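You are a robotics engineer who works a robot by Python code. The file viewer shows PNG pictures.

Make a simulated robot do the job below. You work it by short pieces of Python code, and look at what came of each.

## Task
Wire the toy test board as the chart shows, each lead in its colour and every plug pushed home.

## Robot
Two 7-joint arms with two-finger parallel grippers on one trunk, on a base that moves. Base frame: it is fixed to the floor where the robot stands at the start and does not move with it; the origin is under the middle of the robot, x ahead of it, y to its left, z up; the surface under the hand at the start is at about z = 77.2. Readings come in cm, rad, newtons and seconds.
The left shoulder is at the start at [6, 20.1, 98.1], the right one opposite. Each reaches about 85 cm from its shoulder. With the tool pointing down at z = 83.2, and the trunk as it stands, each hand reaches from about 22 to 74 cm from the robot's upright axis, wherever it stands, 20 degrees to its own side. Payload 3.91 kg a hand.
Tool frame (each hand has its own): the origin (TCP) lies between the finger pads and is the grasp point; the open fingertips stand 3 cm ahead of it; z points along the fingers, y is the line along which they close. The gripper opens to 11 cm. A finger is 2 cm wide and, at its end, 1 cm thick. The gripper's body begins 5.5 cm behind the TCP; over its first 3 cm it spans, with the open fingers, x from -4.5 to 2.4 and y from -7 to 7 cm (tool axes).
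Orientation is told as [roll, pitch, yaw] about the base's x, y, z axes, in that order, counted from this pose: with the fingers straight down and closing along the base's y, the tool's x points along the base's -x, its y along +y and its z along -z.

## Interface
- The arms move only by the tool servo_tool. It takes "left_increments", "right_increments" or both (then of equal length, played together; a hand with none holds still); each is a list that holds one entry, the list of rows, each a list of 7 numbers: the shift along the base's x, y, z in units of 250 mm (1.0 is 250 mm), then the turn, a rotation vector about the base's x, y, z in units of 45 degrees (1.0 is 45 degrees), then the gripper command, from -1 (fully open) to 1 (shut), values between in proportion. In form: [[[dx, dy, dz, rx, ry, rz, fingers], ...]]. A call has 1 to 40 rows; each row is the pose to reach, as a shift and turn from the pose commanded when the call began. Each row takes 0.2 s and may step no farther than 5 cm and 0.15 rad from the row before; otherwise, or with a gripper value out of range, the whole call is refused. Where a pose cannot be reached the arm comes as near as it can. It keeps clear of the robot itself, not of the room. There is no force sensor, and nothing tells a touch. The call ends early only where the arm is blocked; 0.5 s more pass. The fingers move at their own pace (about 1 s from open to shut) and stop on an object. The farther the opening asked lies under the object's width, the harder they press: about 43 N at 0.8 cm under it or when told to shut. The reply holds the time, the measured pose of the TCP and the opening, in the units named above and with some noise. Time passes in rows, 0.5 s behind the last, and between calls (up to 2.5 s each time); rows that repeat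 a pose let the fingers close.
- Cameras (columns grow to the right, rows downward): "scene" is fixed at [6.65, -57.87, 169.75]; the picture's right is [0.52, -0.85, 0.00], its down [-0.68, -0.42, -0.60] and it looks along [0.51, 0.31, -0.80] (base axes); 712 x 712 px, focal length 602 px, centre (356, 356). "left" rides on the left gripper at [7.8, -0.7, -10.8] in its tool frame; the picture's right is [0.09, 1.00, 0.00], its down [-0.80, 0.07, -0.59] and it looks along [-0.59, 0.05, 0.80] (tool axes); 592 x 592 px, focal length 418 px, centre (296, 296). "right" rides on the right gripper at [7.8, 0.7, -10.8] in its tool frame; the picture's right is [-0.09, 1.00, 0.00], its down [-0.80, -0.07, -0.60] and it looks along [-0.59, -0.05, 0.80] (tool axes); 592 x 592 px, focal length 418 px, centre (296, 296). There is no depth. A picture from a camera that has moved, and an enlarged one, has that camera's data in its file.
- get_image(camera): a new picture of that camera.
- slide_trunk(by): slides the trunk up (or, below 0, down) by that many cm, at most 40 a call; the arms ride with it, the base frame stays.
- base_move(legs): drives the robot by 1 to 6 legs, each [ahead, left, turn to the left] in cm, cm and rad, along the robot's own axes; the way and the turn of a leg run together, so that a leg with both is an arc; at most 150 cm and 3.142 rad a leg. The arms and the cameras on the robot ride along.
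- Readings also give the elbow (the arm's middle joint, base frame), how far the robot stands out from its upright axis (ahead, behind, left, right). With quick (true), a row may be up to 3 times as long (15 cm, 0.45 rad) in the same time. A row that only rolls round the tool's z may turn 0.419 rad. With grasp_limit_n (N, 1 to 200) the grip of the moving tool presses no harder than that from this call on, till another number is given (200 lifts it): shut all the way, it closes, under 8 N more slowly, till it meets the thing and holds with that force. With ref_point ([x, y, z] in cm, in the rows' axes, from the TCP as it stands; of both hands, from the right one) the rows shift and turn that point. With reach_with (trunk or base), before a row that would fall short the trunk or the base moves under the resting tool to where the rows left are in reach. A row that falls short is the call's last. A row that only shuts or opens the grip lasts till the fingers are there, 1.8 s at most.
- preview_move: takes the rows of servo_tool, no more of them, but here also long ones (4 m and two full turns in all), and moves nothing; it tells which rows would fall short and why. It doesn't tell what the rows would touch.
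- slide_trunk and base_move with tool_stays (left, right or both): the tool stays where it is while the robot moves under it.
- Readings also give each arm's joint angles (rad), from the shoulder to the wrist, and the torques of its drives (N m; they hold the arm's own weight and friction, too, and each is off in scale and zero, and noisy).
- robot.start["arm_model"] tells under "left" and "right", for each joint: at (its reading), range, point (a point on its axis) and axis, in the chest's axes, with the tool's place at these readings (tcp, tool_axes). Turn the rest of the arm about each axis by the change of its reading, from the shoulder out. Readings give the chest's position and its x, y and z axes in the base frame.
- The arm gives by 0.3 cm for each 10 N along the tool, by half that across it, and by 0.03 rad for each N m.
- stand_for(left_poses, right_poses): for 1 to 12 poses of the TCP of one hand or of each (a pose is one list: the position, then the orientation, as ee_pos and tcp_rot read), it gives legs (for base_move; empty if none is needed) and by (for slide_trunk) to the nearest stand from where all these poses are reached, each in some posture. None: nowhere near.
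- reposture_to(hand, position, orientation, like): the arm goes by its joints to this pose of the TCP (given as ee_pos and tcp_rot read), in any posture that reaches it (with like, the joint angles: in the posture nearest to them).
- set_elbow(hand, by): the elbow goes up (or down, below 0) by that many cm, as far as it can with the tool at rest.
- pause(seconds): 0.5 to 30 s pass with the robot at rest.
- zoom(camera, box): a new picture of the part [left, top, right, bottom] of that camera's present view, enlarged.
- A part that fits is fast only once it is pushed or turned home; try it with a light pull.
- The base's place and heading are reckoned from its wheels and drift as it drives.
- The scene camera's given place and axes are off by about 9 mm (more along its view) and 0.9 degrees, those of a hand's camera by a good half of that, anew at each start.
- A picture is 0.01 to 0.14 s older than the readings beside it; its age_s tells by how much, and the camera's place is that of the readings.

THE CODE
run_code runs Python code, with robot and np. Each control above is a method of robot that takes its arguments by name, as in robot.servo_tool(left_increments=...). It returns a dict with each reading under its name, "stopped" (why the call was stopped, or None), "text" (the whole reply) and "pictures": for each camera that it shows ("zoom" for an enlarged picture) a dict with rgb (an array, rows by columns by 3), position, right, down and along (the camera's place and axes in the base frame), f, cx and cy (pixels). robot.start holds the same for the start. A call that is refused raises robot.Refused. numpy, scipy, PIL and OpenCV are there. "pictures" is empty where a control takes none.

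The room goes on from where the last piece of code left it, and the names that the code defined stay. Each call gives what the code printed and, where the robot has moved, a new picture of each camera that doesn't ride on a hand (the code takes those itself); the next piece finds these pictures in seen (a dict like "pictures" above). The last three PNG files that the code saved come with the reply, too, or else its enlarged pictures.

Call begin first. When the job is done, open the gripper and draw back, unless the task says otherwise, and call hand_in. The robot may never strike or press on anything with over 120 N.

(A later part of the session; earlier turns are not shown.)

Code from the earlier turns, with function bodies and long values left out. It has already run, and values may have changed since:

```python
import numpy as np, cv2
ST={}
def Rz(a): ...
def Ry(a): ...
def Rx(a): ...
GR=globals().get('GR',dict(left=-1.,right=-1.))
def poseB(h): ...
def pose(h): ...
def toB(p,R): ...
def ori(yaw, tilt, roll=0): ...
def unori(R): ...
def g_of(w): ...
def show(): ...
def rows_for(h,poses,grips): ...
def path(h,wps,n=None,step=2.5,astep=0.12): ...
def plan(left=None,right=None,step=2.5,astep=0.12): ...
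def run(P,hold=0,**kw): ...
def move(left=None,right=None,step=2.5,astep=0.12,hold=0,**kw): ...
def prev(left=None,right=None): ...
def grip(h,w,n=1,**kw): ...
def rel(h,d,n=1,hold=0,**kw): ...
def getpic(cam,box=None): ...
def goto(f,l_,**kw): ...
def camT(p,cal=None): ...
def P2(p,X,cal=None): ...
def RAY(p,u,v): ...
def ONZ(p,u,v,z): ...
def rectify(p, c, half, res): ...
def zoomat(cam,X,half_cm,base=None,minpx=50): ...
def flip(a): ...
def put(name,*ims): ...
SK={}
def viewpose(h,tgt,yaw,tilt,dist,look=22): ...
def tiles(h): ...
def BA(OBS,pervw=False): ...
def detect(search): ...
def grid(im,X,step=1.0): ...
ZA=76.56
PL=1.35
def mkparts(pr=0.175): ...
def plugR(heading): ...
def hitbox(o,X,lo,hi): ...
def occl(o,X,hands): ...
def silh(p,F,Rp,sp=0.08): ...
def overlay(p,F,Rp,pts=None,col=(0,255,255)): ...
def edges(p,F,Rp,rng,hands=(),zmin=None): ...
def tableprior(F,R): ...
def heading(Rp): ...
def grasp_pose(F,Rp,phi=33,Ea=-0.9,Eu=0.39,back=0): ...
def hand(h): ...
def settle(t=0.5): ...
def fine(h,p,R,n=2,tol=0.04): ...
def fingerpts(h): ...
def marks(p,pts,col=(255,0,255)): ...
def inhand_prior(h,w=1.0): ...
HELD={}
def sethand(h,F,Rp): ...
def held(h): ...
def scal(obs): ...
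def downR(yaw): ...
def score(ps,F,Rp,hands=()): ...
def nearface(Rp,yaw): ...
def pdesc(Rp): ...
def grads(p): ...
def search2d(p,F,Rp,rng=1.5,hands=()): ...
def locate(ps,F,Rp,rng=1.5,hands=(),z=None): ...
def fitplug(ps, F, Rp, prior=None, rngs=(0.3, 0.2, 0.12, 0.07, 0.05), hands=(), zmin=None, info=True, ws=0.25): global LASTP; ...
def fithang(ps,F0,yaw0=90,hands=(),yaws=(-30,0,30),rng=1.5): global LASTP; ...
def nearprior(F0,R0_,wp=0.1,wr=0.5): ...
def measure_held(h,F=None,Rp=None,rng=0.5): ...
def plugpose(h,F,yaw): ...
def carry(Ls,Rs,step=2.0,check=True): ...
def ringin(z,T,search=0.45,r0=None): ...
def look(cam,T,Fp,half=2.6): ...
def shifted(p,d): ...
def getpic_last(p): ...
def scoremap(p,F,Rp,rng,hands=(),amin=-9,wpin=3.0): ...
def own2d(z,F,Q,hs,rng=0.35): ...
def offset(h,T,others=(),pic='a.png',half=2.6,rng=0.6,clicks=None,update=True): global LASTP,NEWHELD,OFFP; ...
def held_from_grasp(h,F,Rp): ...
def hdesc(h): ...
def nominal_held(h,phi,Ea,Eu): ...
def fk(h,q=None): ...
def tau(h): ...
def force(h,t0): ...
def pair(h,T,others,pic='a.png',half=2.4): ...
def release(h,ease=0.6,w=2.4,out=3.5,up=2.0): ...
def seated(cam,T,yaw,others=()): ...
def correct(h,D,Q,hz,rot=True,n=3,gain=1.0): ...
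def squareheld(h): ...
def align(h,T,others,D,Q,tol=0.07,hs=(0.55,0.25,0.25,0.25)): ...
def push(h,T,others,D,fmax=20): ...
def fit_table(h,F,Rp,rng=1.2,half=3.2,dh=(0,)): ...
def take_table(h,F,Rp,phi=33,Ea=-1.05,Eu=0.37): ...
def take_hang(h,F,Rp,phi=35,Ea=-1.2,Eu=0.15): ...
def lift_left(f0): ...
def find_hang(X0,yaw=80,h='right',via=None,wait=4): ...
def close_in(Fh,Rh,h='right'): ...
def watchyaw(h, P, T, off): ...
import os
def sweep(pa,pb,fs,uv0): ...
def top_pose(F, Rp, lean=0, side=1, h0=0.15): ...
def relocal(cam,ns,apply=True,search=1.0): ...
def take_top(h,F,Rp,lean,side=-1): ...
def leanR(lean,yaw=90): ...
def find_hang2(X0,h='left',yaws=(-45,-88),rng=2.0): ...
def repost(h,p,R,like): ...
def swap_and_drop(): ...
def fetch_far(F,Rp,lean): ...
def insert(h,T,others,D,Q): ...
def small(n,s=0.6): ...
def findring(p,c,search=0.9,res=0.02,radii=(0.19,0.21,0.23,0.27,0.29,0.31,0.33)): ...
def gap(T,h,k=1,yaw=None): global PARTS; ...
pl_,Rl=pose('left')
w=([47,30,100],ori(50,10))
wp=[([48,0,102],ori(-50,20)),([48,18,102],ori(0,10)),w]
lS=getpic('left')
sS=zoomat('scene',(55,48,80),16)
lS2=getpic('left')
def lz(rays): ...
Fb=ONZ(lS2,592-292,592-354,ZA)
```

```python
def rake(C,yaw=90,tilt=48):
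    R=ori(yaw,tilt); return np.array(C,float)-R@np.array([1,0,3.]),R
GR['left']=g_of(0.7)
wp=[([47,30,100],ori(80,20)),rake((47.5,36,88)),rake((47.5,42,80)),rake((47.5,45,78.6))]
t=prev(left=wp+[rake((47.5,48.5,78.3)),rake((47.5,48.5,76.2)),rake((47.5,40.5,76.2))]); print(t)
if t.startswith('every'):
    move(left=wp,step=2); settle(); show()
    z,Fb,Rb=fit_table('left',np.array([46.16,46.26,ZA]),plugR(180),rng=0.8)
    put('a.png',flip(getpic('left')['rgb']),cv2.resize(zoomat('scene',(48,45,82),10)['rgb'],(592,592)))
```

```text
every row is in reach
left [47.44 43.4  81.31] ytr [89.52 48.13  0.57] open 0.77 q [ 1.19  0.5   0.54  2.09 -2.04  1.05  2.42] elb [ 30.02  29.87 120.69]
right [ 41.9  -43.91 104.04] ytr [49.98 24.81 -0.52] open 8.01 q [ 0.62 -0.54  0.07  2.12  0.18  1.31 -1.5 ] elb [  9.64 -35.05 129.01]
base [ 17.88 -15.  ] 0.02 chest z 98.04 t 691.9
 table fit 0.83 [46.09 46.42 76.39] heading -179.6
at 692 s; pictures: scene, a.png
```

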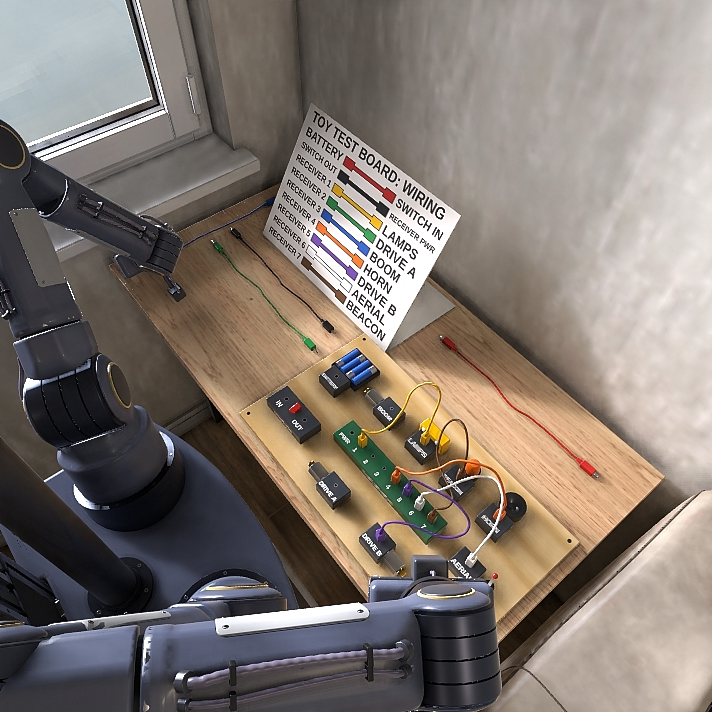

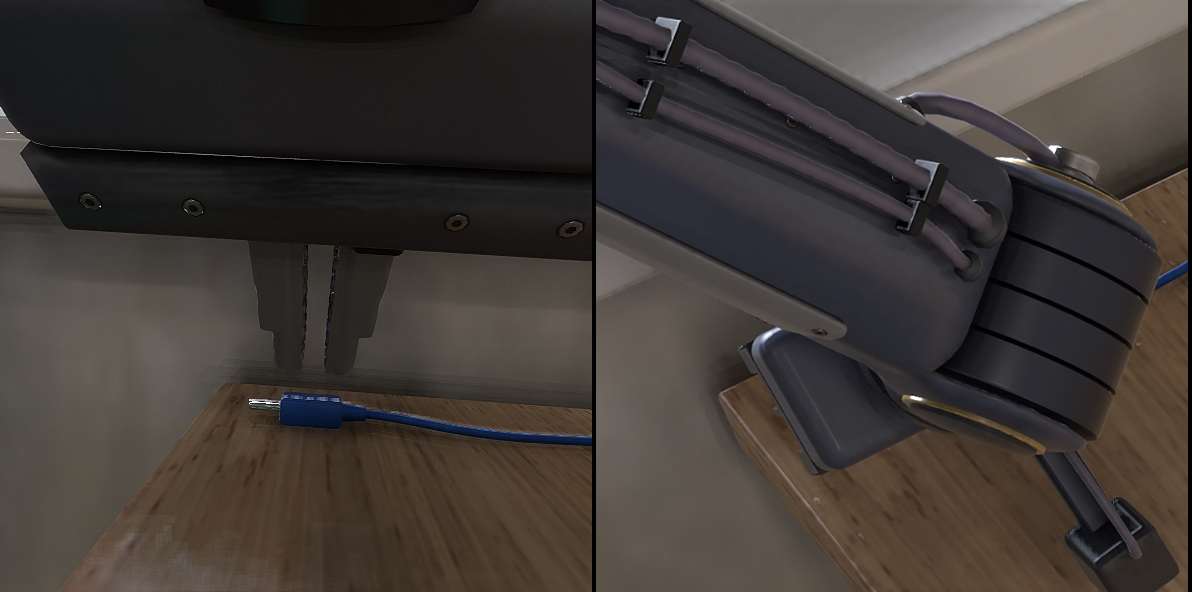

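```python
lS3=getpic('left')
print('bottom',lz([RAY(lS3,592-10,592-205),RAY(sS,604,153)]),'top',lz([RAY(lS3,592-8,592-140),RAY(sS,604,122)]))
t0=tau('left')
move(left=[rake((47.5,47,78.3)),rake((47.5,48.5,78.0))],step=0.6,hold=1); print(pose('left')[0]-rake((47.5,48.5,78.0))[0],force('left',t0))
move(left=[rake((47.5,48.5,76.25))],step=0.5,hold=1); print(pose('left')[0]-rake((47.5,48.5,76.25))[0],force('left',t0))
i0=flip(zoomat('left',(47.5,47,77),5)['rgb'])
move(left=[rake((47.9,40.8,76.25))],step=0.5,hold=1); print(force('left',t0))
i1=flip(zoomat('left',(47.9,39.5,77),5)['rgb']); put('a.png',i0,i1); small('a.png')
```

```text
bottom [48.03 84.52] top [46.73 87.17]
[-0.   -0.13  0.06] [-0.15 -0.38  1.59]
[-0.02  0.17  0.13] [0.05 0.49 0.44]
[-0.05 -5.17 -5.89]
at 698 s; pictures: scene, a.png
```

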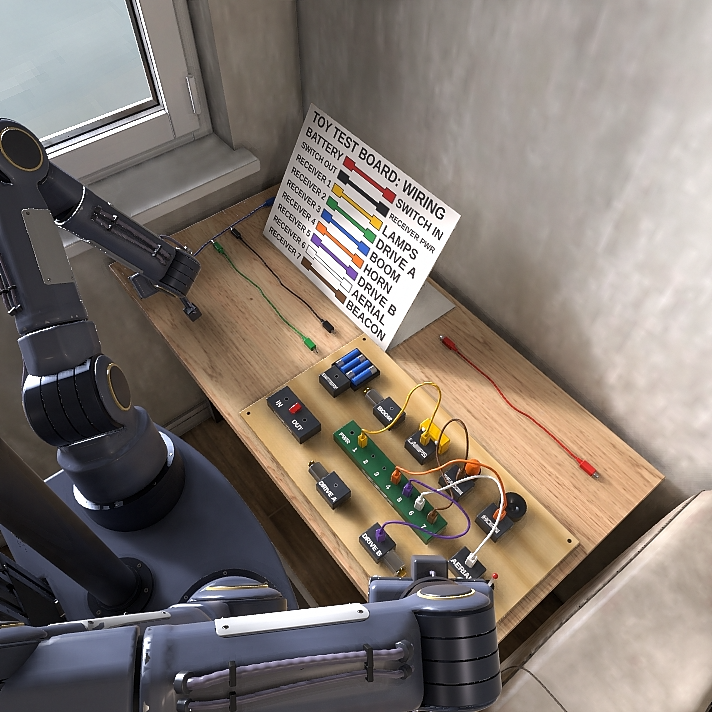

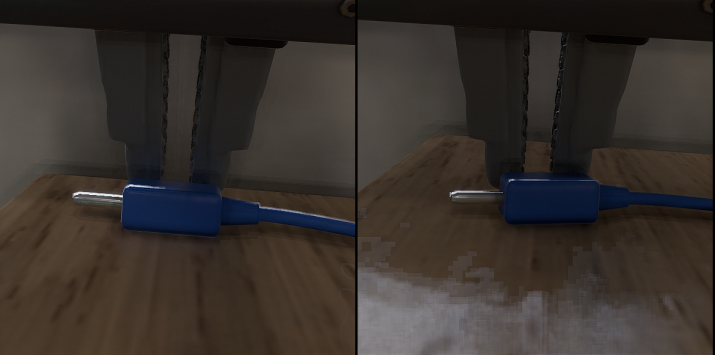

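```python
move(left=[rake((48.1,38.8,76.3))],step=0.5)
move(left=[rake((48.1,39.6,76.5)),rake((48,39.6,84))],step=1.0)
Fb,Rb=np.array([47.2,37,ZA]),plugR(-175)
gp,gR=top_pose(Fb,Rb,0,-1); GR['left']=g_of(3.0)
wp=[([48,35,90],ori(60,20)),(gp+[0,0,10],gR),(gp-6*gR[:,2],gR)]; print(prev(left=wp)); move(left=wp); settle(); show()
z,Fb,Rb=fit_table('left',Fb,Rb,dh=(0,-10,10)); put('a.png',flip(getpic('left')['rgb']),flip(overlay(z,Fb,Rb))); small('a.png',0.7)
```

```text
every row is in reach
left [48.52 37.11 85.02] ytr [ 4.89 -0.   -0.23] open 3.01 q [ 1.41  0.34  0.71  1.79 -0.59  0.93 -0.34] elb [ 25.73  26.99 124.22]
right [ 41.9  -43.91 104.04] ytr [49.98 24.81 -0.52] open 8.01 q [ 0.62 -0.54  0.07  2.12  0.18  1.31 -1.5 ] elb [  9.64 -35.05 129.01]
base [ 17.88 -15.  ] 0.02 chest z 98.1 t 706.1
 table fit 0.28 [47.66 36.45 76.56] heading -165.7
at 706 s; pictures: scene, a.png
```

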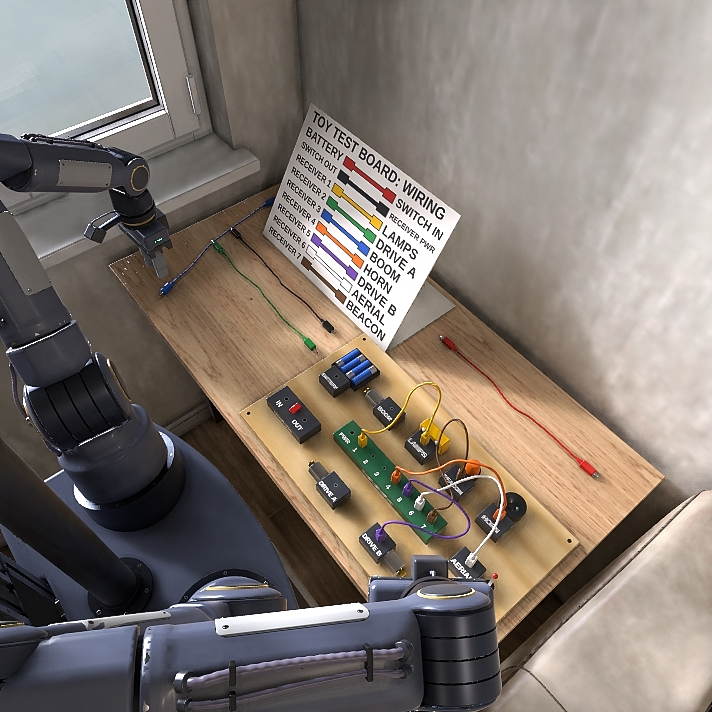

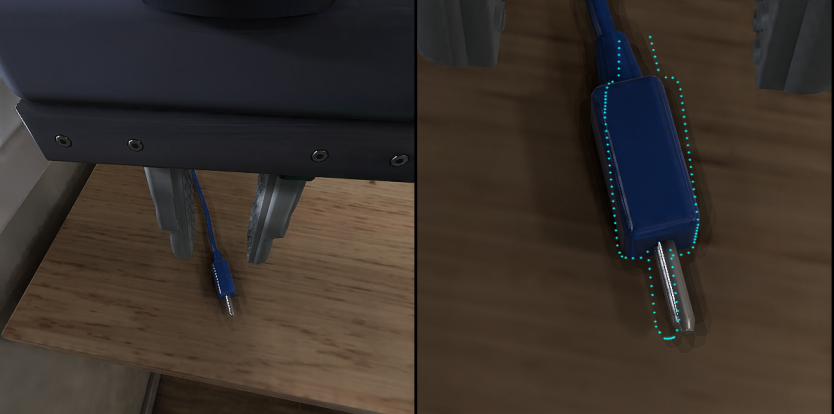

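```python
z,Fb,Rb=fit_table('left',Fb,plugR(-157),rng=0.6,dh=(0,-4,4)); i0=flip(overlay(z,Fb,Rb))
gp,gR=top_pose(Fb,Rb,0,-1); move(left=(gp-5*gR[:,2],gR))
i1=take_top('left',Fb,Rb,0)
assert 0.9<ST['left_opening']<1.3
y0=heading(Rb)+180
wp=[([55,38,92],ori(y0,10)),([63,39,104],ori(y0,25)),([67,39,114],ori(y0,32)),([58,37,118],ori(45,15)),([50.5,35,116],ori(90,0))]
t=prev(left=wp); print(t)
if t.startswith('every'): move(left=wp,step=1.3,astep=0.08); settle(3)
put('a.png',i0,i1); small('a.png',0.5); show()
```

```text
table fit 0.69 [47.73 36.39 76.56] heading -157.7
 table fit 0.80 [47.65 36.41 76.56] heading -157.9
 at grasp [-0.04  0.01  0.14]
open 1.05
open 1.05
every row is in reach
left [ 50.55  34.91 115.95] ytr [90.03  0.29  0.  ] open 1.05 q [ 1.04  0.06  0.6   1.11 -0.36  1.81  1.01] elb [ 24.66  18.97 129.01]
right [ 41.9  -43.93 104.04] ytr [49.98 24.81 -0.52] open 8.01 q [ 0.62 -0.54  0.07  2.12  0.18  1.31 -1.5 ] elb [  9.89 -35.22 128.91]
base [ 17.88 -15.  ] 0.02 chest z 97.98 t 727.0
at 727 s; pictures: scene, a.png
```

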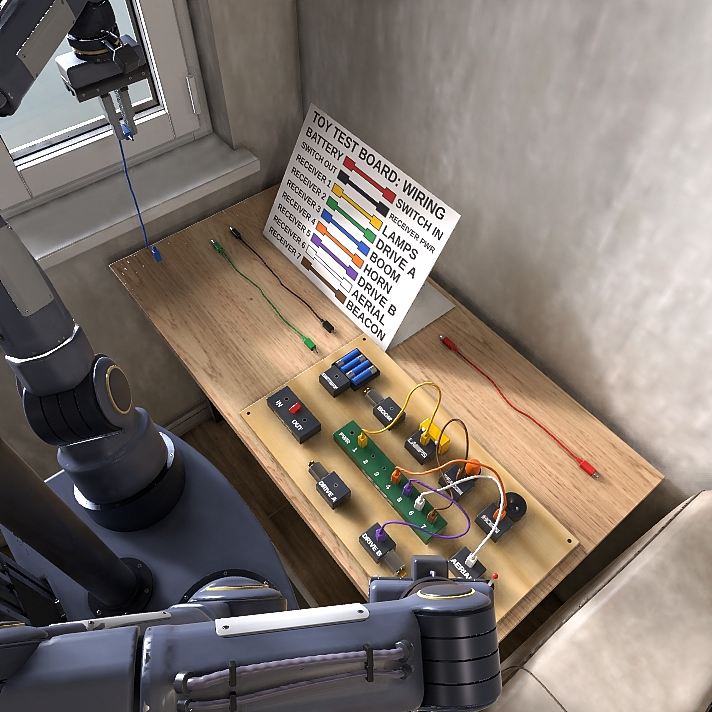

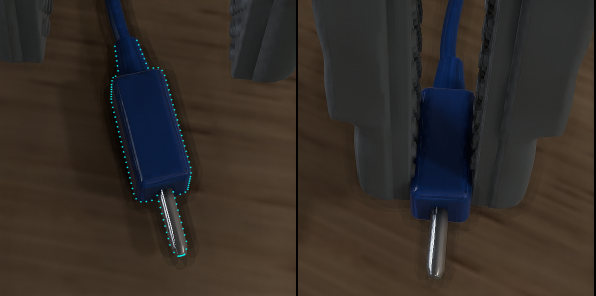

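```python
R=ori(90,0)
move(left=[([51,35,111],R),([51.5,29,104],R),([52,21,97],R),([52,13,88],R),([52,8.6,81],R)],step=1.2)
move(left=([52,8.0,79.3],R),step=0.4,hold=1)
grip('left',3.2); HELD.pop('left',None); settle()
move(left=([52,8,86],R),step=1.5)
Fb,Rb=np.array([52,6.7,ZA]),plugR(-90)
z,Fb,Rb=fit_table('left',Fb,Rb,dh=(0,-8,8)); i0=flip(overlay(z,Fb,Rb))
put('a.png',i0,cv2.resize(zoomat('scene',(52,24,77),20)['rgb'],(592,592)))
```

```text
table fit 0.79 [51.98  6.6  76.56] heading -95.9
at 743 s; pictures: scene, a.png
```

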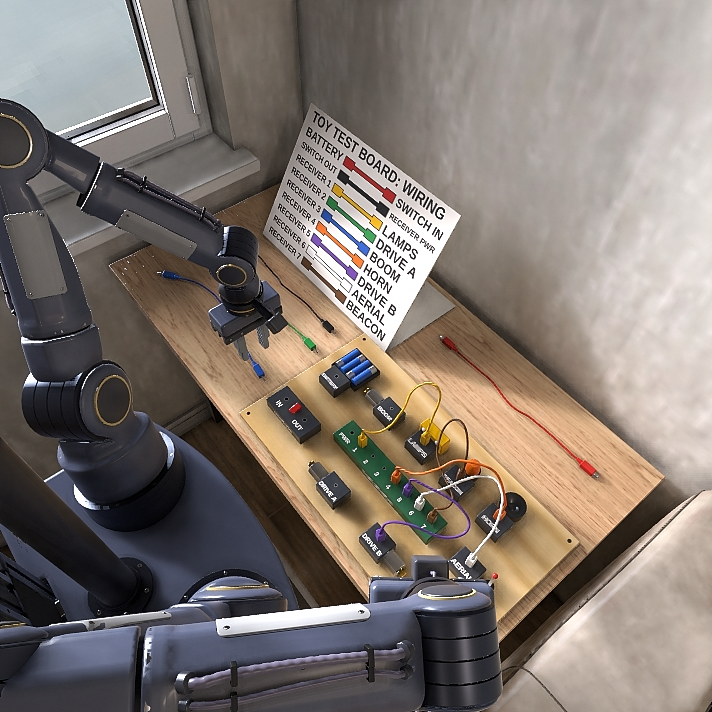

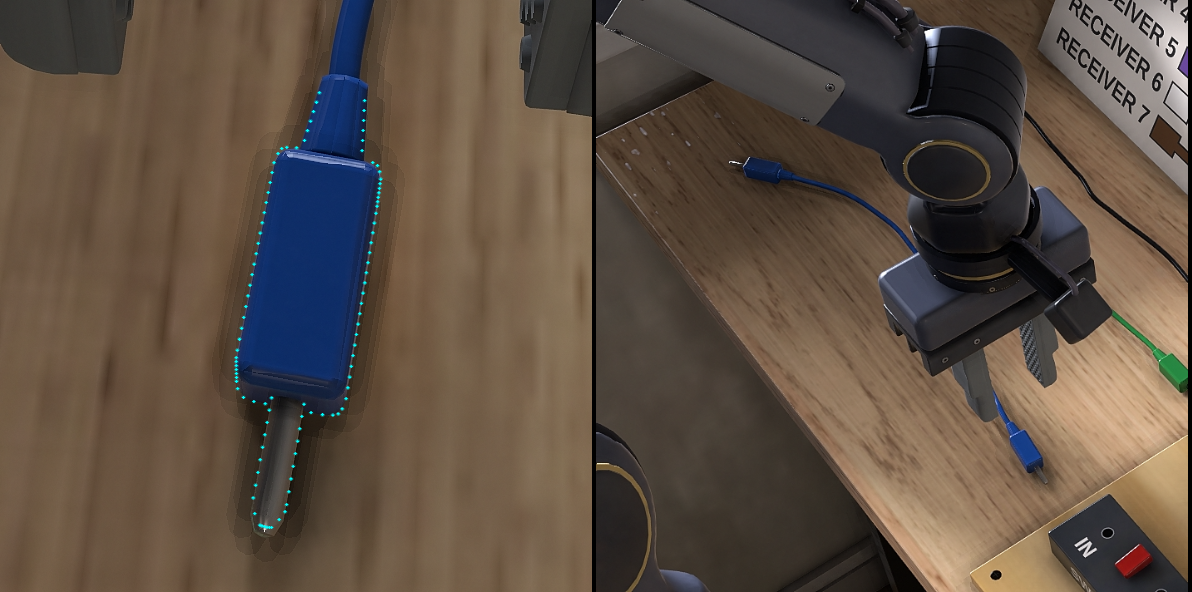

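```python
move(left=([52,12,92],ori(85,-25)))
goto(12.3,-14.6); settle()
move(right=viewpose('right',(57,-14,80),0,-5,40,look=22),step=4); settle()
print(relocal('right',['R2','R3','PWR','DA','OUT','BOOM'],apply=True))
move(right=([42,-36,102],ori(50,25)),step=4)
gp,gR=grasp_pose(Fb,Rb); GR['left']=g_of(3.5)
move(left=[(gp+[0,1.5,9],gR),(gp+[0,1,4.5],gR)]); settle()
z,Fb,Rb=fit_table('left',Fb,Rb)
take_table('left',Fb,Rb); small('a.png'); show()
```

```text
R2 0.93 [0.04 0.11 0.  ]
R3 0.91 [0.03 0.11 0.  ]
PWR 0.95 [0.06 0.12 0.  ]
DA 0.91 [0.02 0.13 0.  ]
OUT 0.93 [0.05 0.15 0.  ]
BOOM 0.93 [0.1 0.1 0. ]
[0.04 0.11 0.  ]
 table fit 0.79 [51.91  6.21 76.56] heading -96.3
 table fit 0.76 [51.8   6.23 76.56] heading -96.2
 at grasp [-0.28  0.02  0.01]
left F [0.22 0.   4.07] phi 33.3 side -0.0 open 1.09
left [51.9   9.76 78.61] ytr [ 83.44 -56.67  -0.34] open 1.09 q [ 1.12  0.95  0.81  1.74 -0.13  1.05  1.13] elb [ 29.91  35.84 108.24]
right [ 42.09 -36.21 102.17] ytr [50.15 25.15  0.  ] open 8.01 q [ 0.64 -0.42  0.42  2.18  0.26  1.09 -1.24] elb [  7.22 -37.29 130.14]
base [ 12.16 -14.3 ] 0.08 chest z 98.26 t 758.8
at 759 s; pictures: scene, a.png
```

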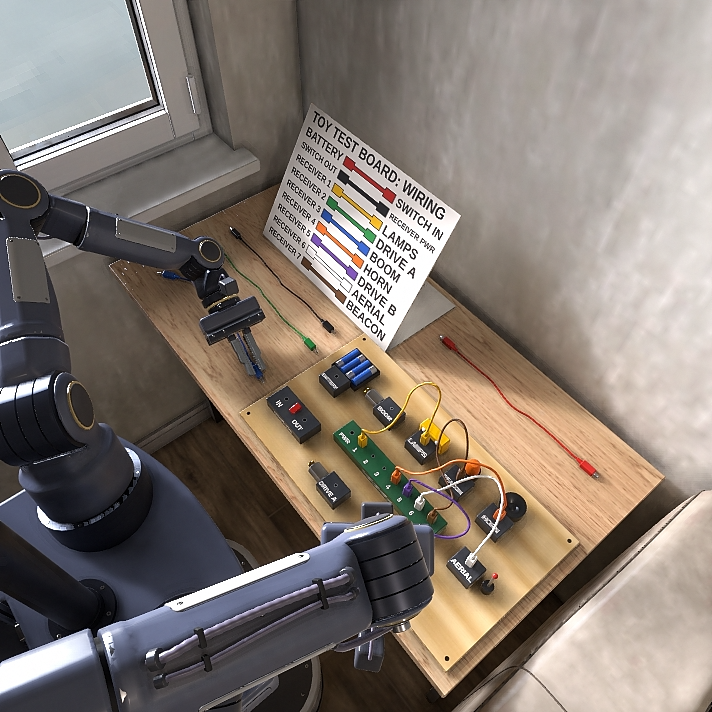

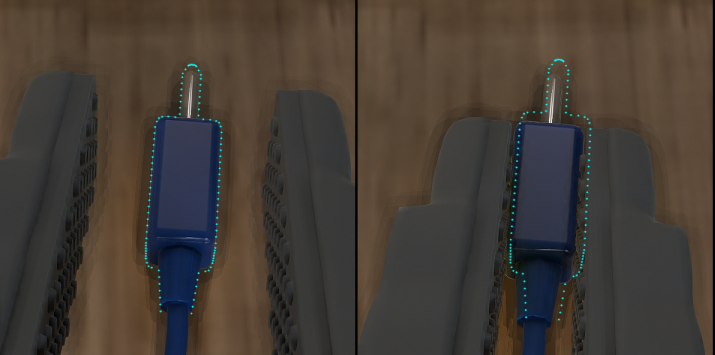

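```python
lift_left(52)
Fh,Rh=find_hang(np.array([51,4.8,84.3]),via=[([44,-20,97],ori(60,30))]); show(); small('b.png')
```

```text
[0.82 0.87] [51.19  5.43 84.38] axis [-0.002, -0.006, -1.0] yaw 94.7
left [ 50.97  10.06 114.04] ytr [-90.11  27.9    0.  ] open 1.09 q [ 0.72  0.06  0.74  1.43  0.1   1.66 -1.55] elb [ 19.62  18.76 129.06]
right [49.44 -3.53 88.97] ytr [80.   34.95  0.06] open 4.51 q [-0.07  0.75  0.71  1.99 -0.82  0.43 -0.1 ] elb [ 41.1  -41.22 122.1 ]
base [ 12.16 -14.3 ] 0.08 chest z 98.06 t 782.0
at 782 s; pictures: scene, b.png
```

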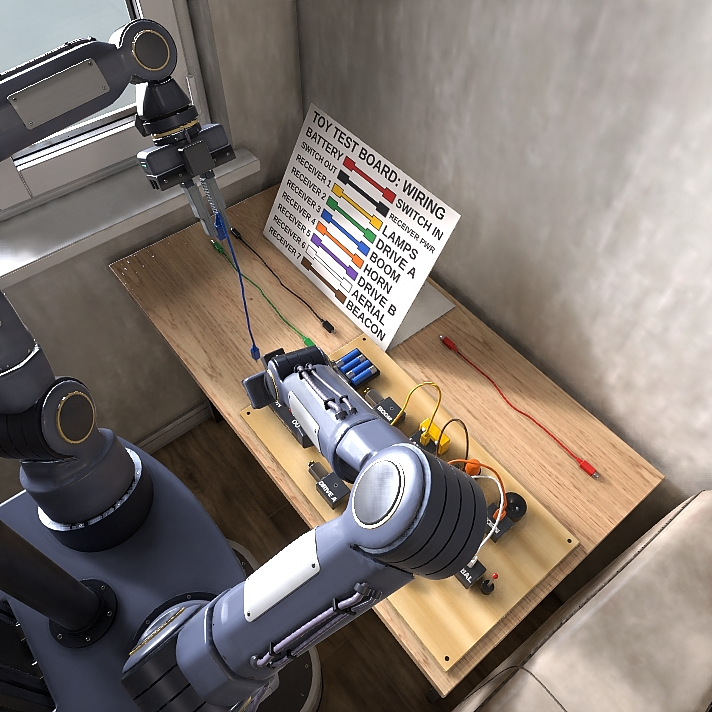

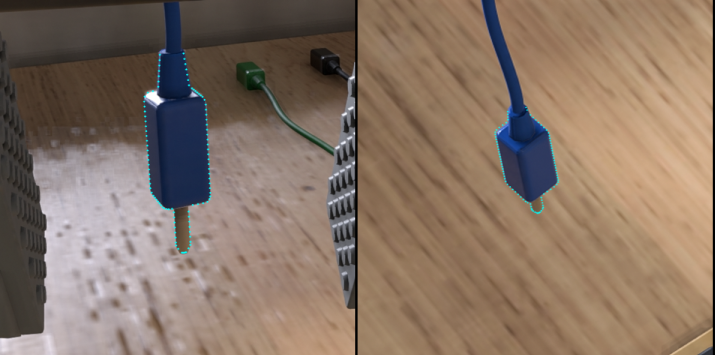

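```python
close_in(Fh,Rh); os.remove('a.png')
T=SK['BOOM']; P=(47,-19,88); y=watchyaw('right',P,T,19); print(y)
carry([((51,8,104),-90),((52,6,98),-90),((57,0,93),-85),((63,-7,89),-80),(T+[0,3,5],-80),(T+[0,0,4],-80)],
      [((50,-4,88),85),((46,-12,91),60),((45,-17,91),20),((46,-19,89),y),(P,y),(P,y)])
move(left=plugpose('left',T+[0,0,PL+1.0],-80),step=0.7,hold=1); settle(); show()
D,F,Q=offset('left',T,['right']); hdesc('left')
```

```text
fit n 146 inl 1.00 shifts [[0.0, 0.0]]
[51.15  5.41 84.46] axis [0.002, -0.031, -1.0] yaw 96.5
 at grasp [ 0.03  0.02 -0.18]
right F [0.48 0.   3.95] phi 35.3 side -0.0 open 1.07
-21.1902781675897
spans [20.0, 20.2, 20.9, 20.8, 19.5, 18.9]
left [ 64.56 -13.02  85.43] ytr [-80.08  33.63   0.06] open 1.09 q [ 0.14  0.83  0.5   1.61 -0.27  0.63 -1.03] elb [ 43.11  16.96 118.43]
right [ 45.3  -18.23  91.76] ytr [-20.84  35.07  -0.46] open 1.07 q [-0.52  0.48  0.52  2.26 -1.21  1.14  2.21] elb [ 32.03 -37.63 129.11]
base [ 12.16 -14.3 ] 0.08 chest z 98.09 t 796.5
  left ring 0.92 seen-map [ 0.03 -0.35  0.  ]
  right ring 0.94 seen-map [-0.19 -0.1   0.  ]
 fit n 125 inl 0.94 shifts [[-0.0, 0.0], [0.0, -0.0]]
 tip-hole [0.052, 0.165, 1.127] axis [0.003, -0.114, -0.993] | readings [-0.03, -0.04, 0.9] own [0.09, -0.03, 0.96] t -0.29 sc 0.54 0.67
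left F [0.2  0.11 3.62] phi 27.2 side -1.0 open 1.09
at 796 s; pictures: scene, a.png
```

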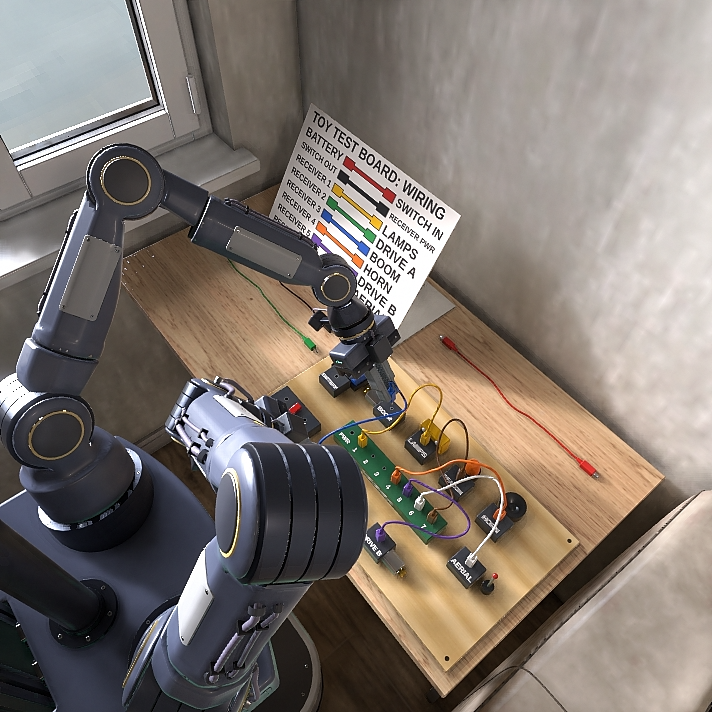

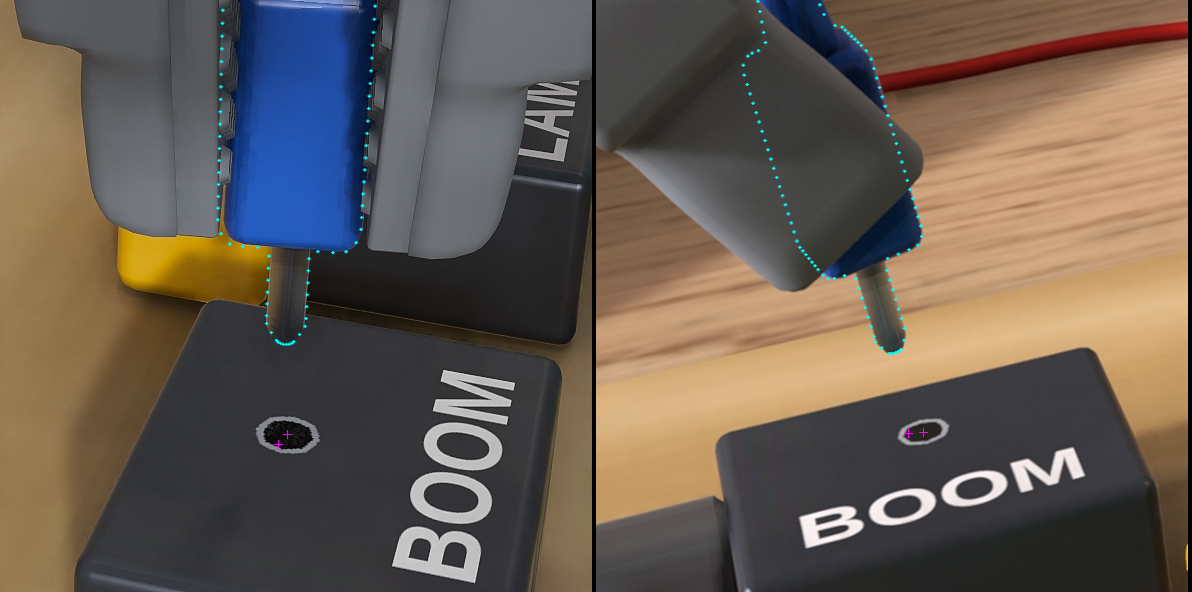

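```python
squareheld('left'); correct('left',D,Q,0.9); settle()
D,F,Q=offset('left',T,['right'],rng=0.35); hdesc('left')
ease=insert('left',T,['right'],D,Q); print(ease)
```

```text
left ring 0.89 seen-map [-0.05 -0.1   0.  ]
  right ring 0.92 seen-map [-0.19 -0.1   0.  ]
 fit n 173 inl 0.88 shifts [[0.0, 0.0], [0.0, -0.0]]
 tip-hole [-0.118, 0.011, 0.988] axis [-0.017, -0.004, -1.0] | readings [0.01, -0.01, 1.24] own [-0.11, 0.06, 1.04] t 0.07 sc 0.52 0.82
left F [ 0.31 -0.08  3.79] phi 27.0 side -1.2 open 1.09
  left ring 0.90 seen-map [ 0.07 -0.25  0.  ]
  right ring 0.93 seen-map [-0.19 -0.1   0.  ]
 fit n 134 inl 0.91 shifts [[-0.0, 0.0], [0.0, -0.0]]
 tip-hole [0.039, -0.105, 0.57] axis [-0.012, -0.005, -1.0] | readings [-0.11, -0.24, 0.65] own [0.05, -0.14, 0.53] t -0.05 sc 0.47 0.73
  left ring 0.83 seen-map [ 0.1  -0.18  0.  ]
  right ring 0.93 seen-map [-0.19 -0.1   0.  ]
 fit n 129 inl 0.90 shifts [[-0.0, 0.0], [0.0, -0.0]]
 tip-hole [0.077, 0.064, 0.235] axis [-0.011, -0.001, -1.0] | readings [0.04, -0.06, 0.25] own [0.1, -0.02, 0.19] t -0.09 sc 0.48 0.62
  left ring 0.83 seen-map [ 0.02 -0.24  0.  ]
  right ring 0.93 seen-map [-0.19 -0.1   0.  ]
 fit n 136 inl 0.91 shifts [[-0.0, 0.0], [0.0, -0.0]]
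 tip-hole [0.01, 0.014, 0.204] axis [-0.01, -0.003, -1.0] | readings [0.14, -0.06, 0.42] own [0.02, 0.01, 0.22] t 0.01 sc 0.47 0.66
  cmd 0.70 went 0.78 of 1.55 force [-2.  0. -2.]
  cmd 1.05 went 0.97 of 1.55 force [ 0. -1. -3.]
  cmd 1.45 went 1.09 of 1.55 force [ 1. -1. -7.]
  cmd 1.85 went 1.68 of 1.55 force [ 0. -1. -7.]
  cmd 2.10 went 1.70 of 1.55 force [  2.  -4. -14.]
  cmd 2.35 went 1.71 of 1.55 force [  3.  -4. -18.]
  cmd 2.60 went 1.71 of 1.55 force [  2.  -3. -22.]
 gap -0.014 tilt [ 0.01 -0.01] reg 36 [-1.5  0.6]
0.8937154203483231
at 808 s; pictures: scene, c.png
```

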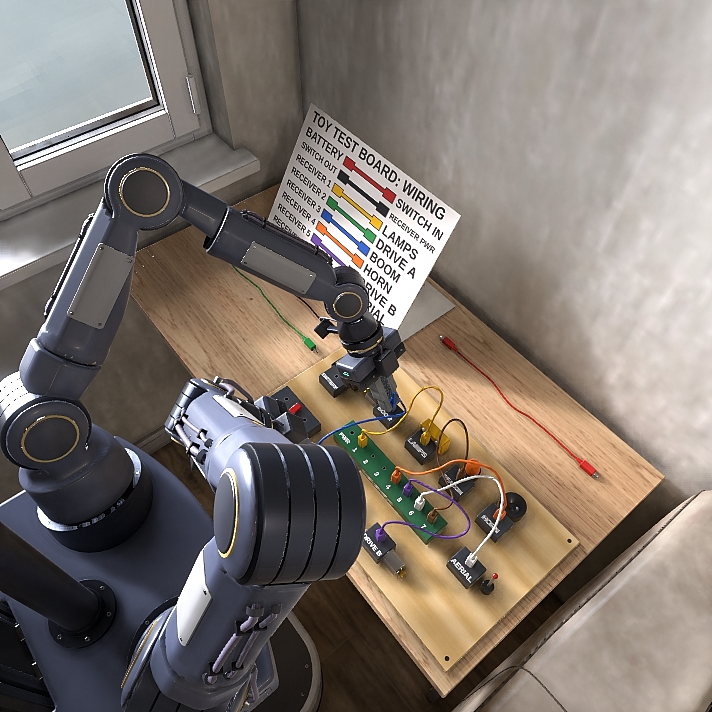

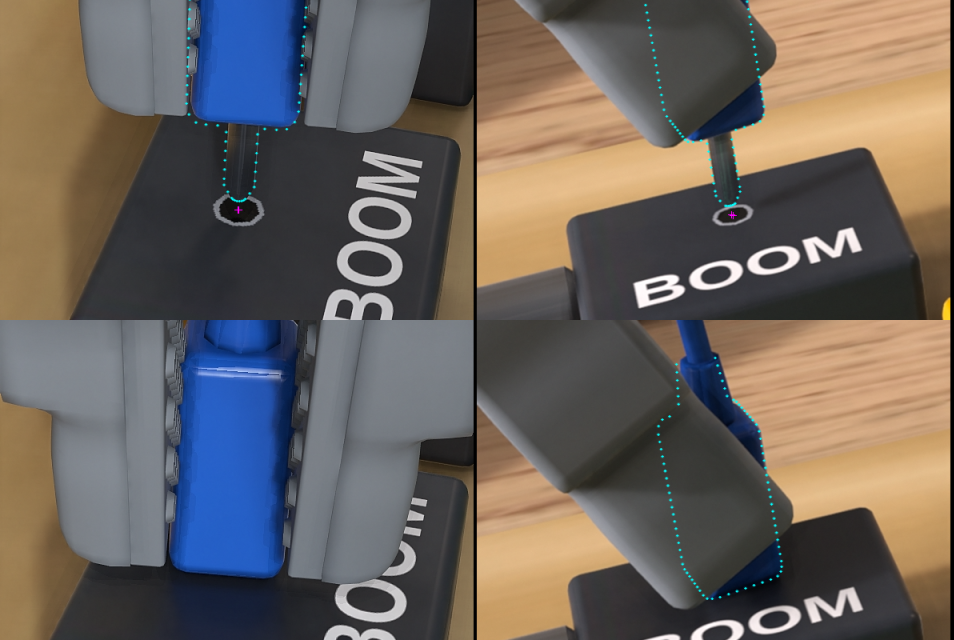

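```python
release('left',ease=0.75,w=2.2,out=3.0,up=3.0)
T=SK['R3']; p,R=pose('left'); GR['left']=g_of(8)
w=viewpose('left',T,-70,36,40,look=23); print(w[0])
move(left=[(p+[-1,7,5],None),w])
move(right=[plugpose('right',(52,-21.5,90),-16),plugpose('right',T+[0,0,8],-14),plugpose('right',T+[0,0,5.5],-14)],step=1.2); settle()
put('a.png',flip(zoomat('right',T+[0,0,3],6)['rgb']),flip(zoomat('left',T+[2,2,4],9)['rgb'])); show()
```

```text
[49.88 -2.25 96.08]
left [49.76 -2.27 96.16] ytr [-70.28  35.64   0.06] open 8.03 q [ 0.56  0.09  0.68  2.14  0.24  0.71 -1.32] elb [ 20.86  19.01 129.26]
right [ 54.68 -22.55  88.69] ytr [-14.13  35.41   0.17] open 1.07 q [-0.28  0.52  0.36  2.2  -1.51  0.88  2.  ] elb [ 34.37 -39.92 127.61]
base [ 12.16 -14.3 ] 0.08 chest z 98.07 t 817.2
at 817 s; pictures: scene, a.png
```

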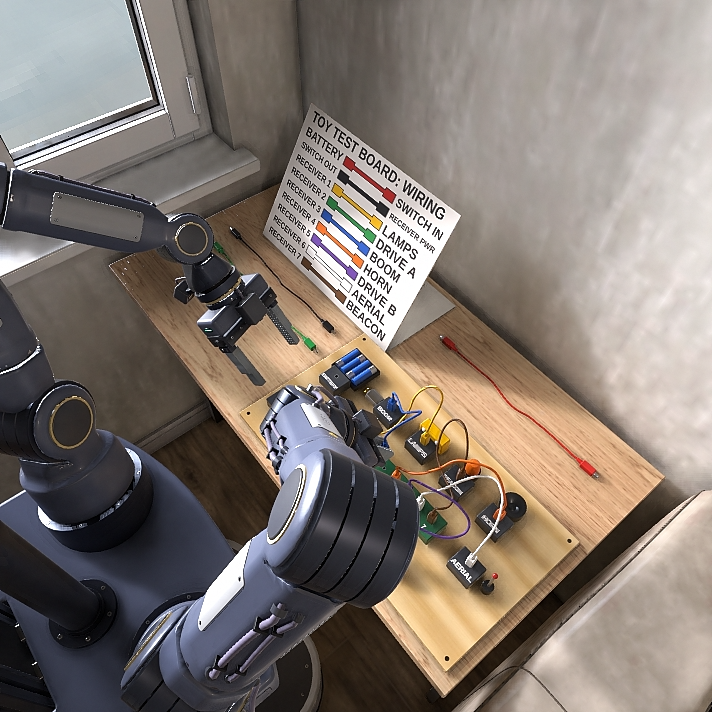

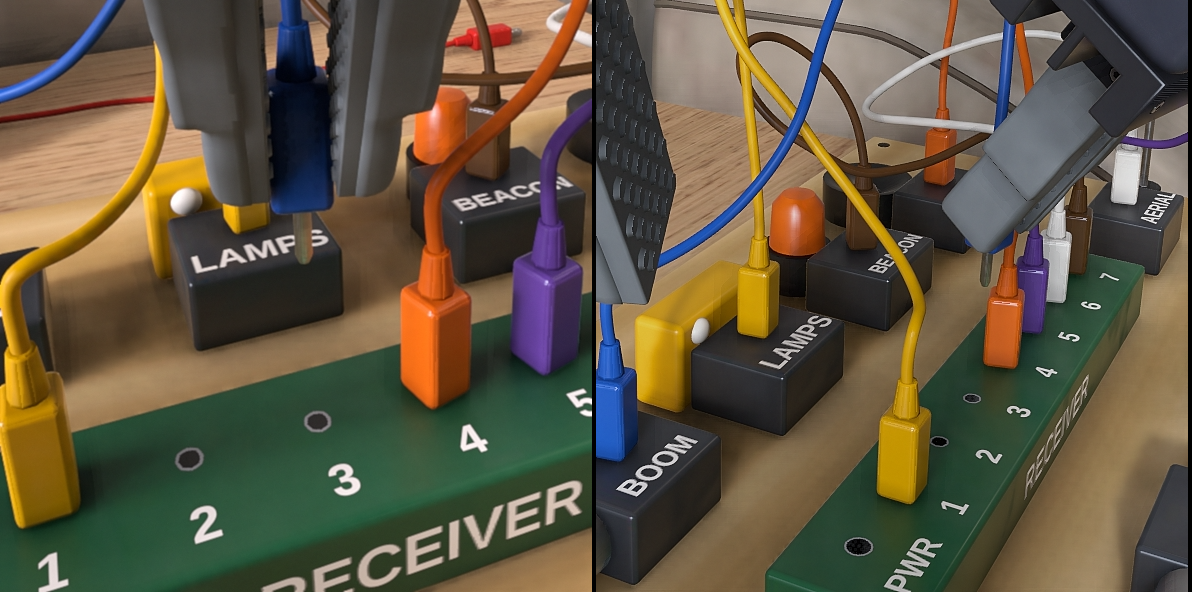

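```python
move(right=[plugpose('right',T+[0,0,5],-2)],astep=0.06)
move(right=plugpose('right',T+[0,0.1,PL+1.0],-2),step=0.6,hold=1); settle()
D,F,Q=offset('right',T,['left']); hdesc('right')
```

```text
right ring 0.93 seen-map [-0.23 -0.2   0.  ]
  left ring 0.89 seen-map [-0.1 -0.   0. ]
 fit n 139 inl 0.91 shifts [[-0.0, 0.0], [-0.0, -0.0]]
 tip-hole [-0.034, 0.216, 1.1] axis [0.018, 0.008, -1.0] | readings [0.08, -0.06, 0.99] own [0.11, 0.2, 1.0] t -0.17 sc 0.64 0.52
right F [0.66 0.06 3.82] phi 34.4 side 0.3 open 1.07
at 820 s; pictures: scene, a.png
```

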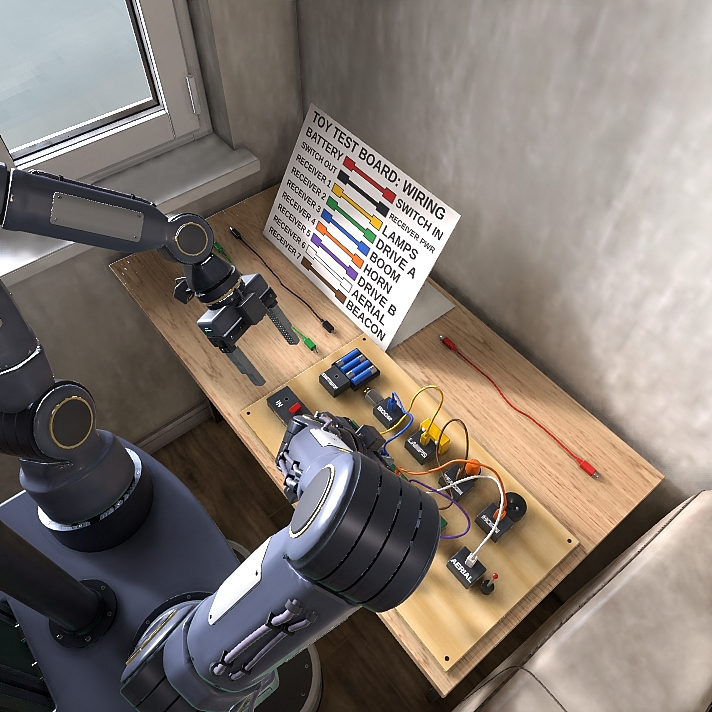

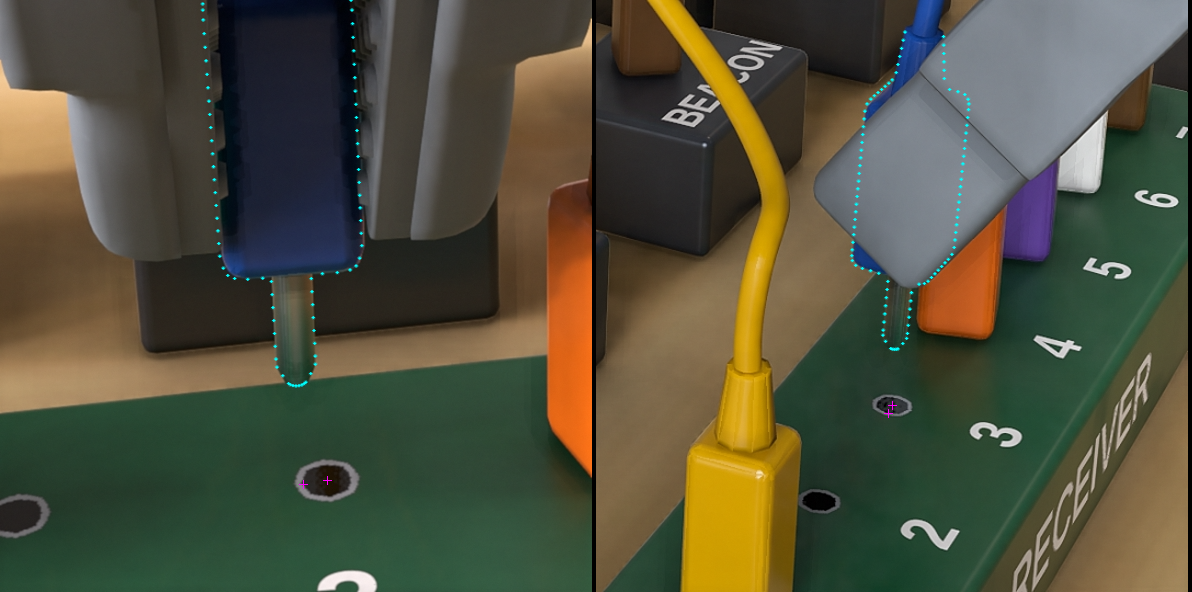

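```python
ease=insert('right',T,['left'],D,Q); print(ease)
```

```text
right ring 0.91 seen-map [-0.16 -0.23  0.  ]
  left ring 0.90 seen-map [-0.1  -0.01  0.  ]
 fit n 137 inl 0.99 shifts [[-0.0, 0.0], [-0.0, -0.0]]
 tip-hole [-0.011, 0.099, 0.588] axis [0.009, 0.001, -1.0] | readings [-0.07, -0.03, 0.45] own [-0.01, 0.1, 0.59] t 0.00 sc 0.55 0.44
  right ring 0.89 seen-map [-0.12 -0.24  0.  ]
  left ring 0.88 seen-map [-0.11 -0.    0.  ]
 fit n 138 inl 0.98 shifts [[-0.0, 0.0], [-0.0, -0.0]]
 tip-hole [0.031, -0.009, 0.22] axis [0.012, 0.006, -1.0] | readings [0.08, -0.26, 0.15] own [0.11, -0.02, 0.17] t -0.09 sc 0.57 0.44
  cmd 0.72 went 0.52 of 1.57 force [ 1.  2. -5.]
  cmd 1.07 went 0.87 of 1.57 force [-0.  1. -5.]
  cmd 1.47 went 1.11 of 1.57 force [  0.   2. -13.]
  cmd 1.87 went 1.57 of 1.57 force [-2.  2. -9.]
  cmd 2.12 went 1.58 of 1.57 force [  1.   4. -18.]
  cmd 2.37 went 1.58 of 1.57 force [  2.   5. -24.]
 gap -0.089 tilt [ 0.01 -0.01] reg 55 [ 3.6 -0.4]
0.7900868844857967
at 828 s; pictures: scene, c.png
```

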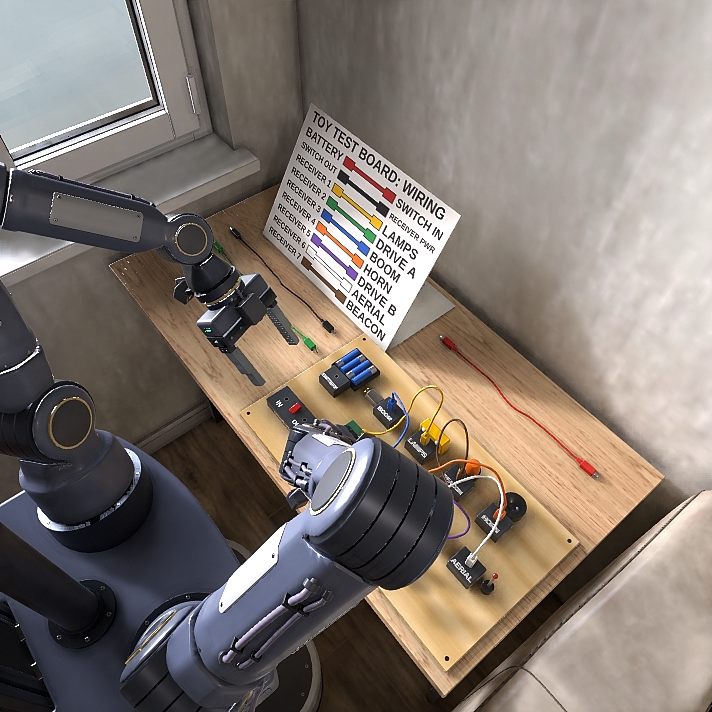

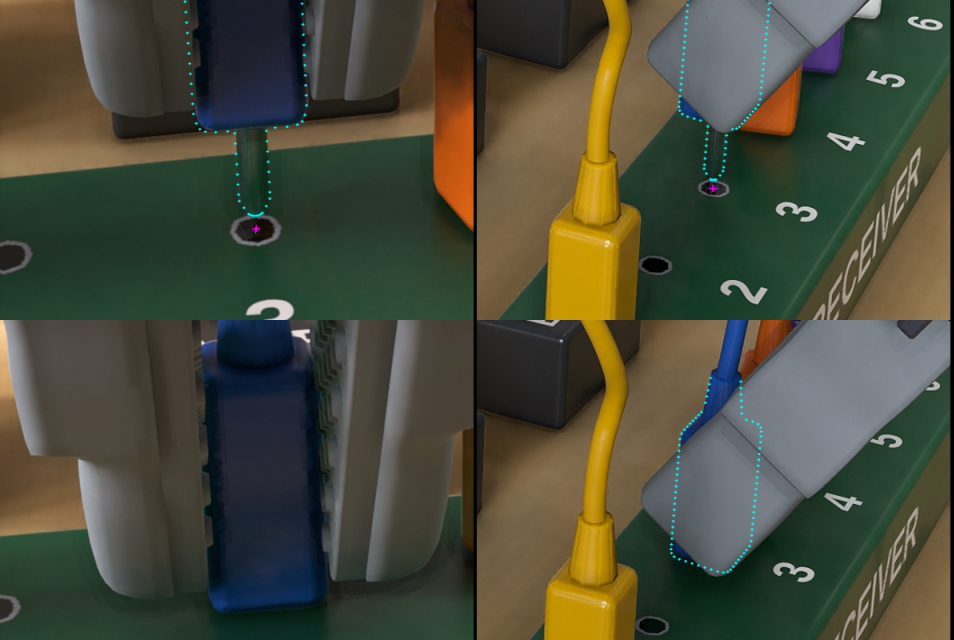

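```python
release('right',ease=0.7,w=1.55,out=3.2,up=1.5)
p,R=pose('right'); move(right=[(p+[-4,0,8],None),([40,-34,102],ori(40,25))])
i0=cv2.resize(zoomat('scene',(58,-22,84),13)['rgb'],(592,592))
Fg,Rg=np.array([63.4,5.5,ZA]),plugR(-90)
gp,gR=grasp_pose(Fg,Rg); GR['left']=g_of(3.5)
wp=[([52,6,100],ori(-20,10)),([56,12,97],ori(60,-20)),(gp+[0,1.5,9],gR),(gp+[0,1,4.5],gR)]
t=prev(left=wp+[(gp,gR)]); print(t); assert t.startswith('every')
move(left=wp,step=3); settle(); show()
z,Fg,Rg=fit_table('left',Fg,Rg,dh=(0,-5,5)); put('a.png',i0,overlay(z,Fg,Rg))
```

```text
every row is in reach
left [63.56  9.8  83.04] ytr [ 90.49 -56.61   0.63] open 3.47 q [0.69 0.88 0.42 1.39 0.29 1.19 1.06] elb [ 38.42  28.83 112.48]
right [ 39.87 -33.9  101.81] ytr [40.07 25.15  0.11] open 1.6 q [-0.35 -0.47 -0.11  2.28 -0.21  1.03 -0.43] elb [  3.72 -49.42 124.79]
base [ 12.16 -14.3 ] 0.08 chest z 98.1 t 841.7
 table fit 0.85 [63.25  5.55 76.56] heading -90.0
at 842 s; pictures: scene, a.png
```

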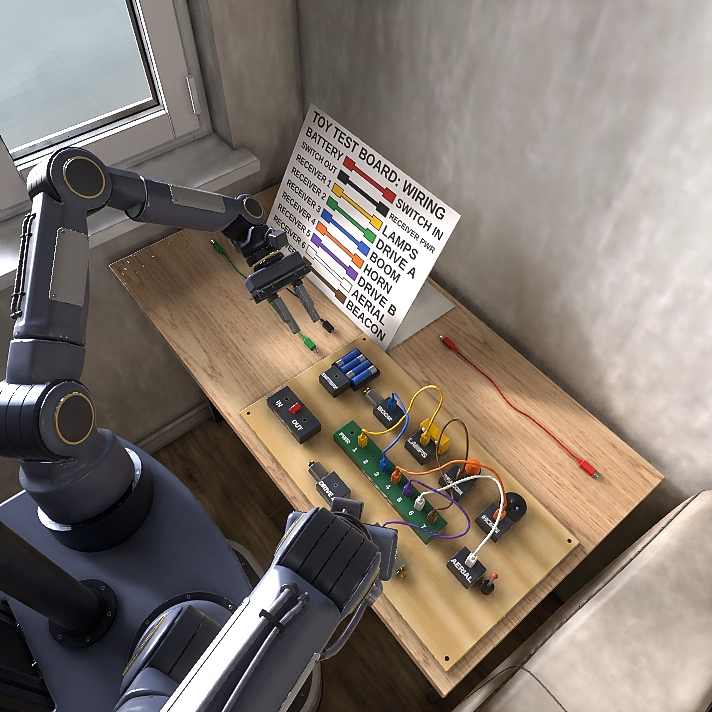

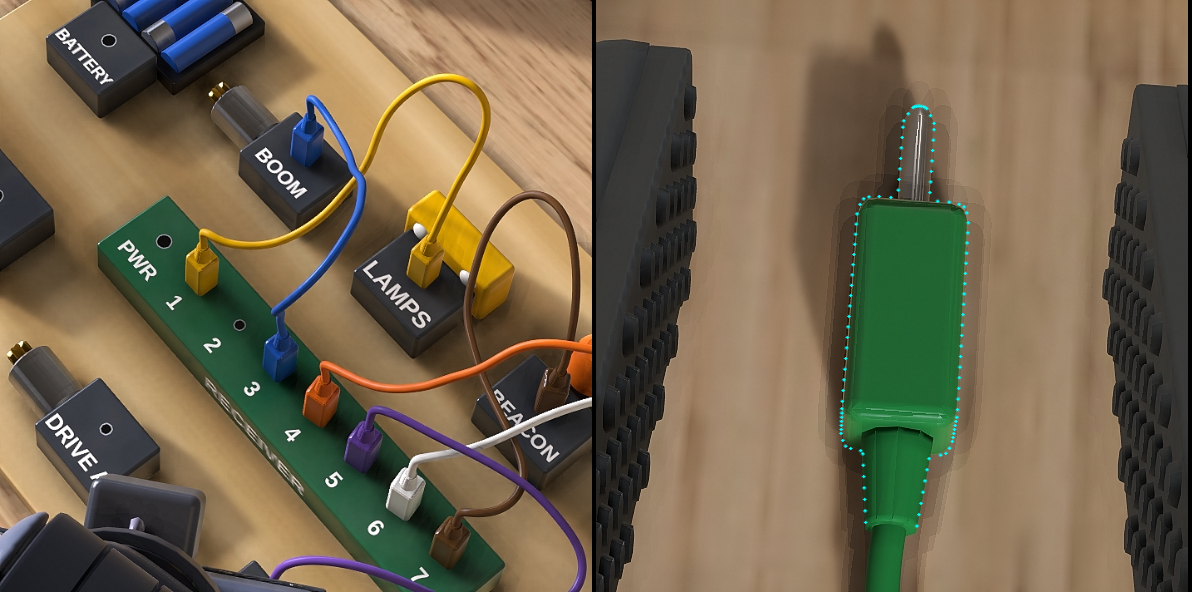

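```python
take_table('left',Fg,Rg); small('a.png',0.5)
lift_left(61)
Fh,Rh=find_hang(np.array([51,5,84.3]),via=[([44,-20,97],ori(60,30))]); show(); small('b.png')
```

```text
table fit 0.83 [63.17  5.42 76.56] heading -90.0
 at grasp [ 0.19 -0.05  0.07]
left F [0.26 0.   4.16] phi 32.9 side 0.0 open 1.07
[0.76 0.84] [51.48  4.94 84.28] axis [0.006, 0.034, -0.999] yaw 95.2
left [ 51.11  10.07 114.07] ytr [-89.93  28.13  -0.34] open 1.07 q [ 0.4   0.05  0.38  1.43  0.12  1.67 -1.58] elb [ 19.84  18.32 129.52]
right [49.51 -3.5  89.07] ytr [79.89 34.72 -0.29] open 4.47 q [-0.47  0.63  0.19  1.98  0.09  0.31 -0.88] elb [ 36.06 -35.18 127.25]
base [ 12.16 -14.3 ] 0.08 chest z 98.12 t 869.3
at 869 s; pictures: scene, a.png, b.png
```

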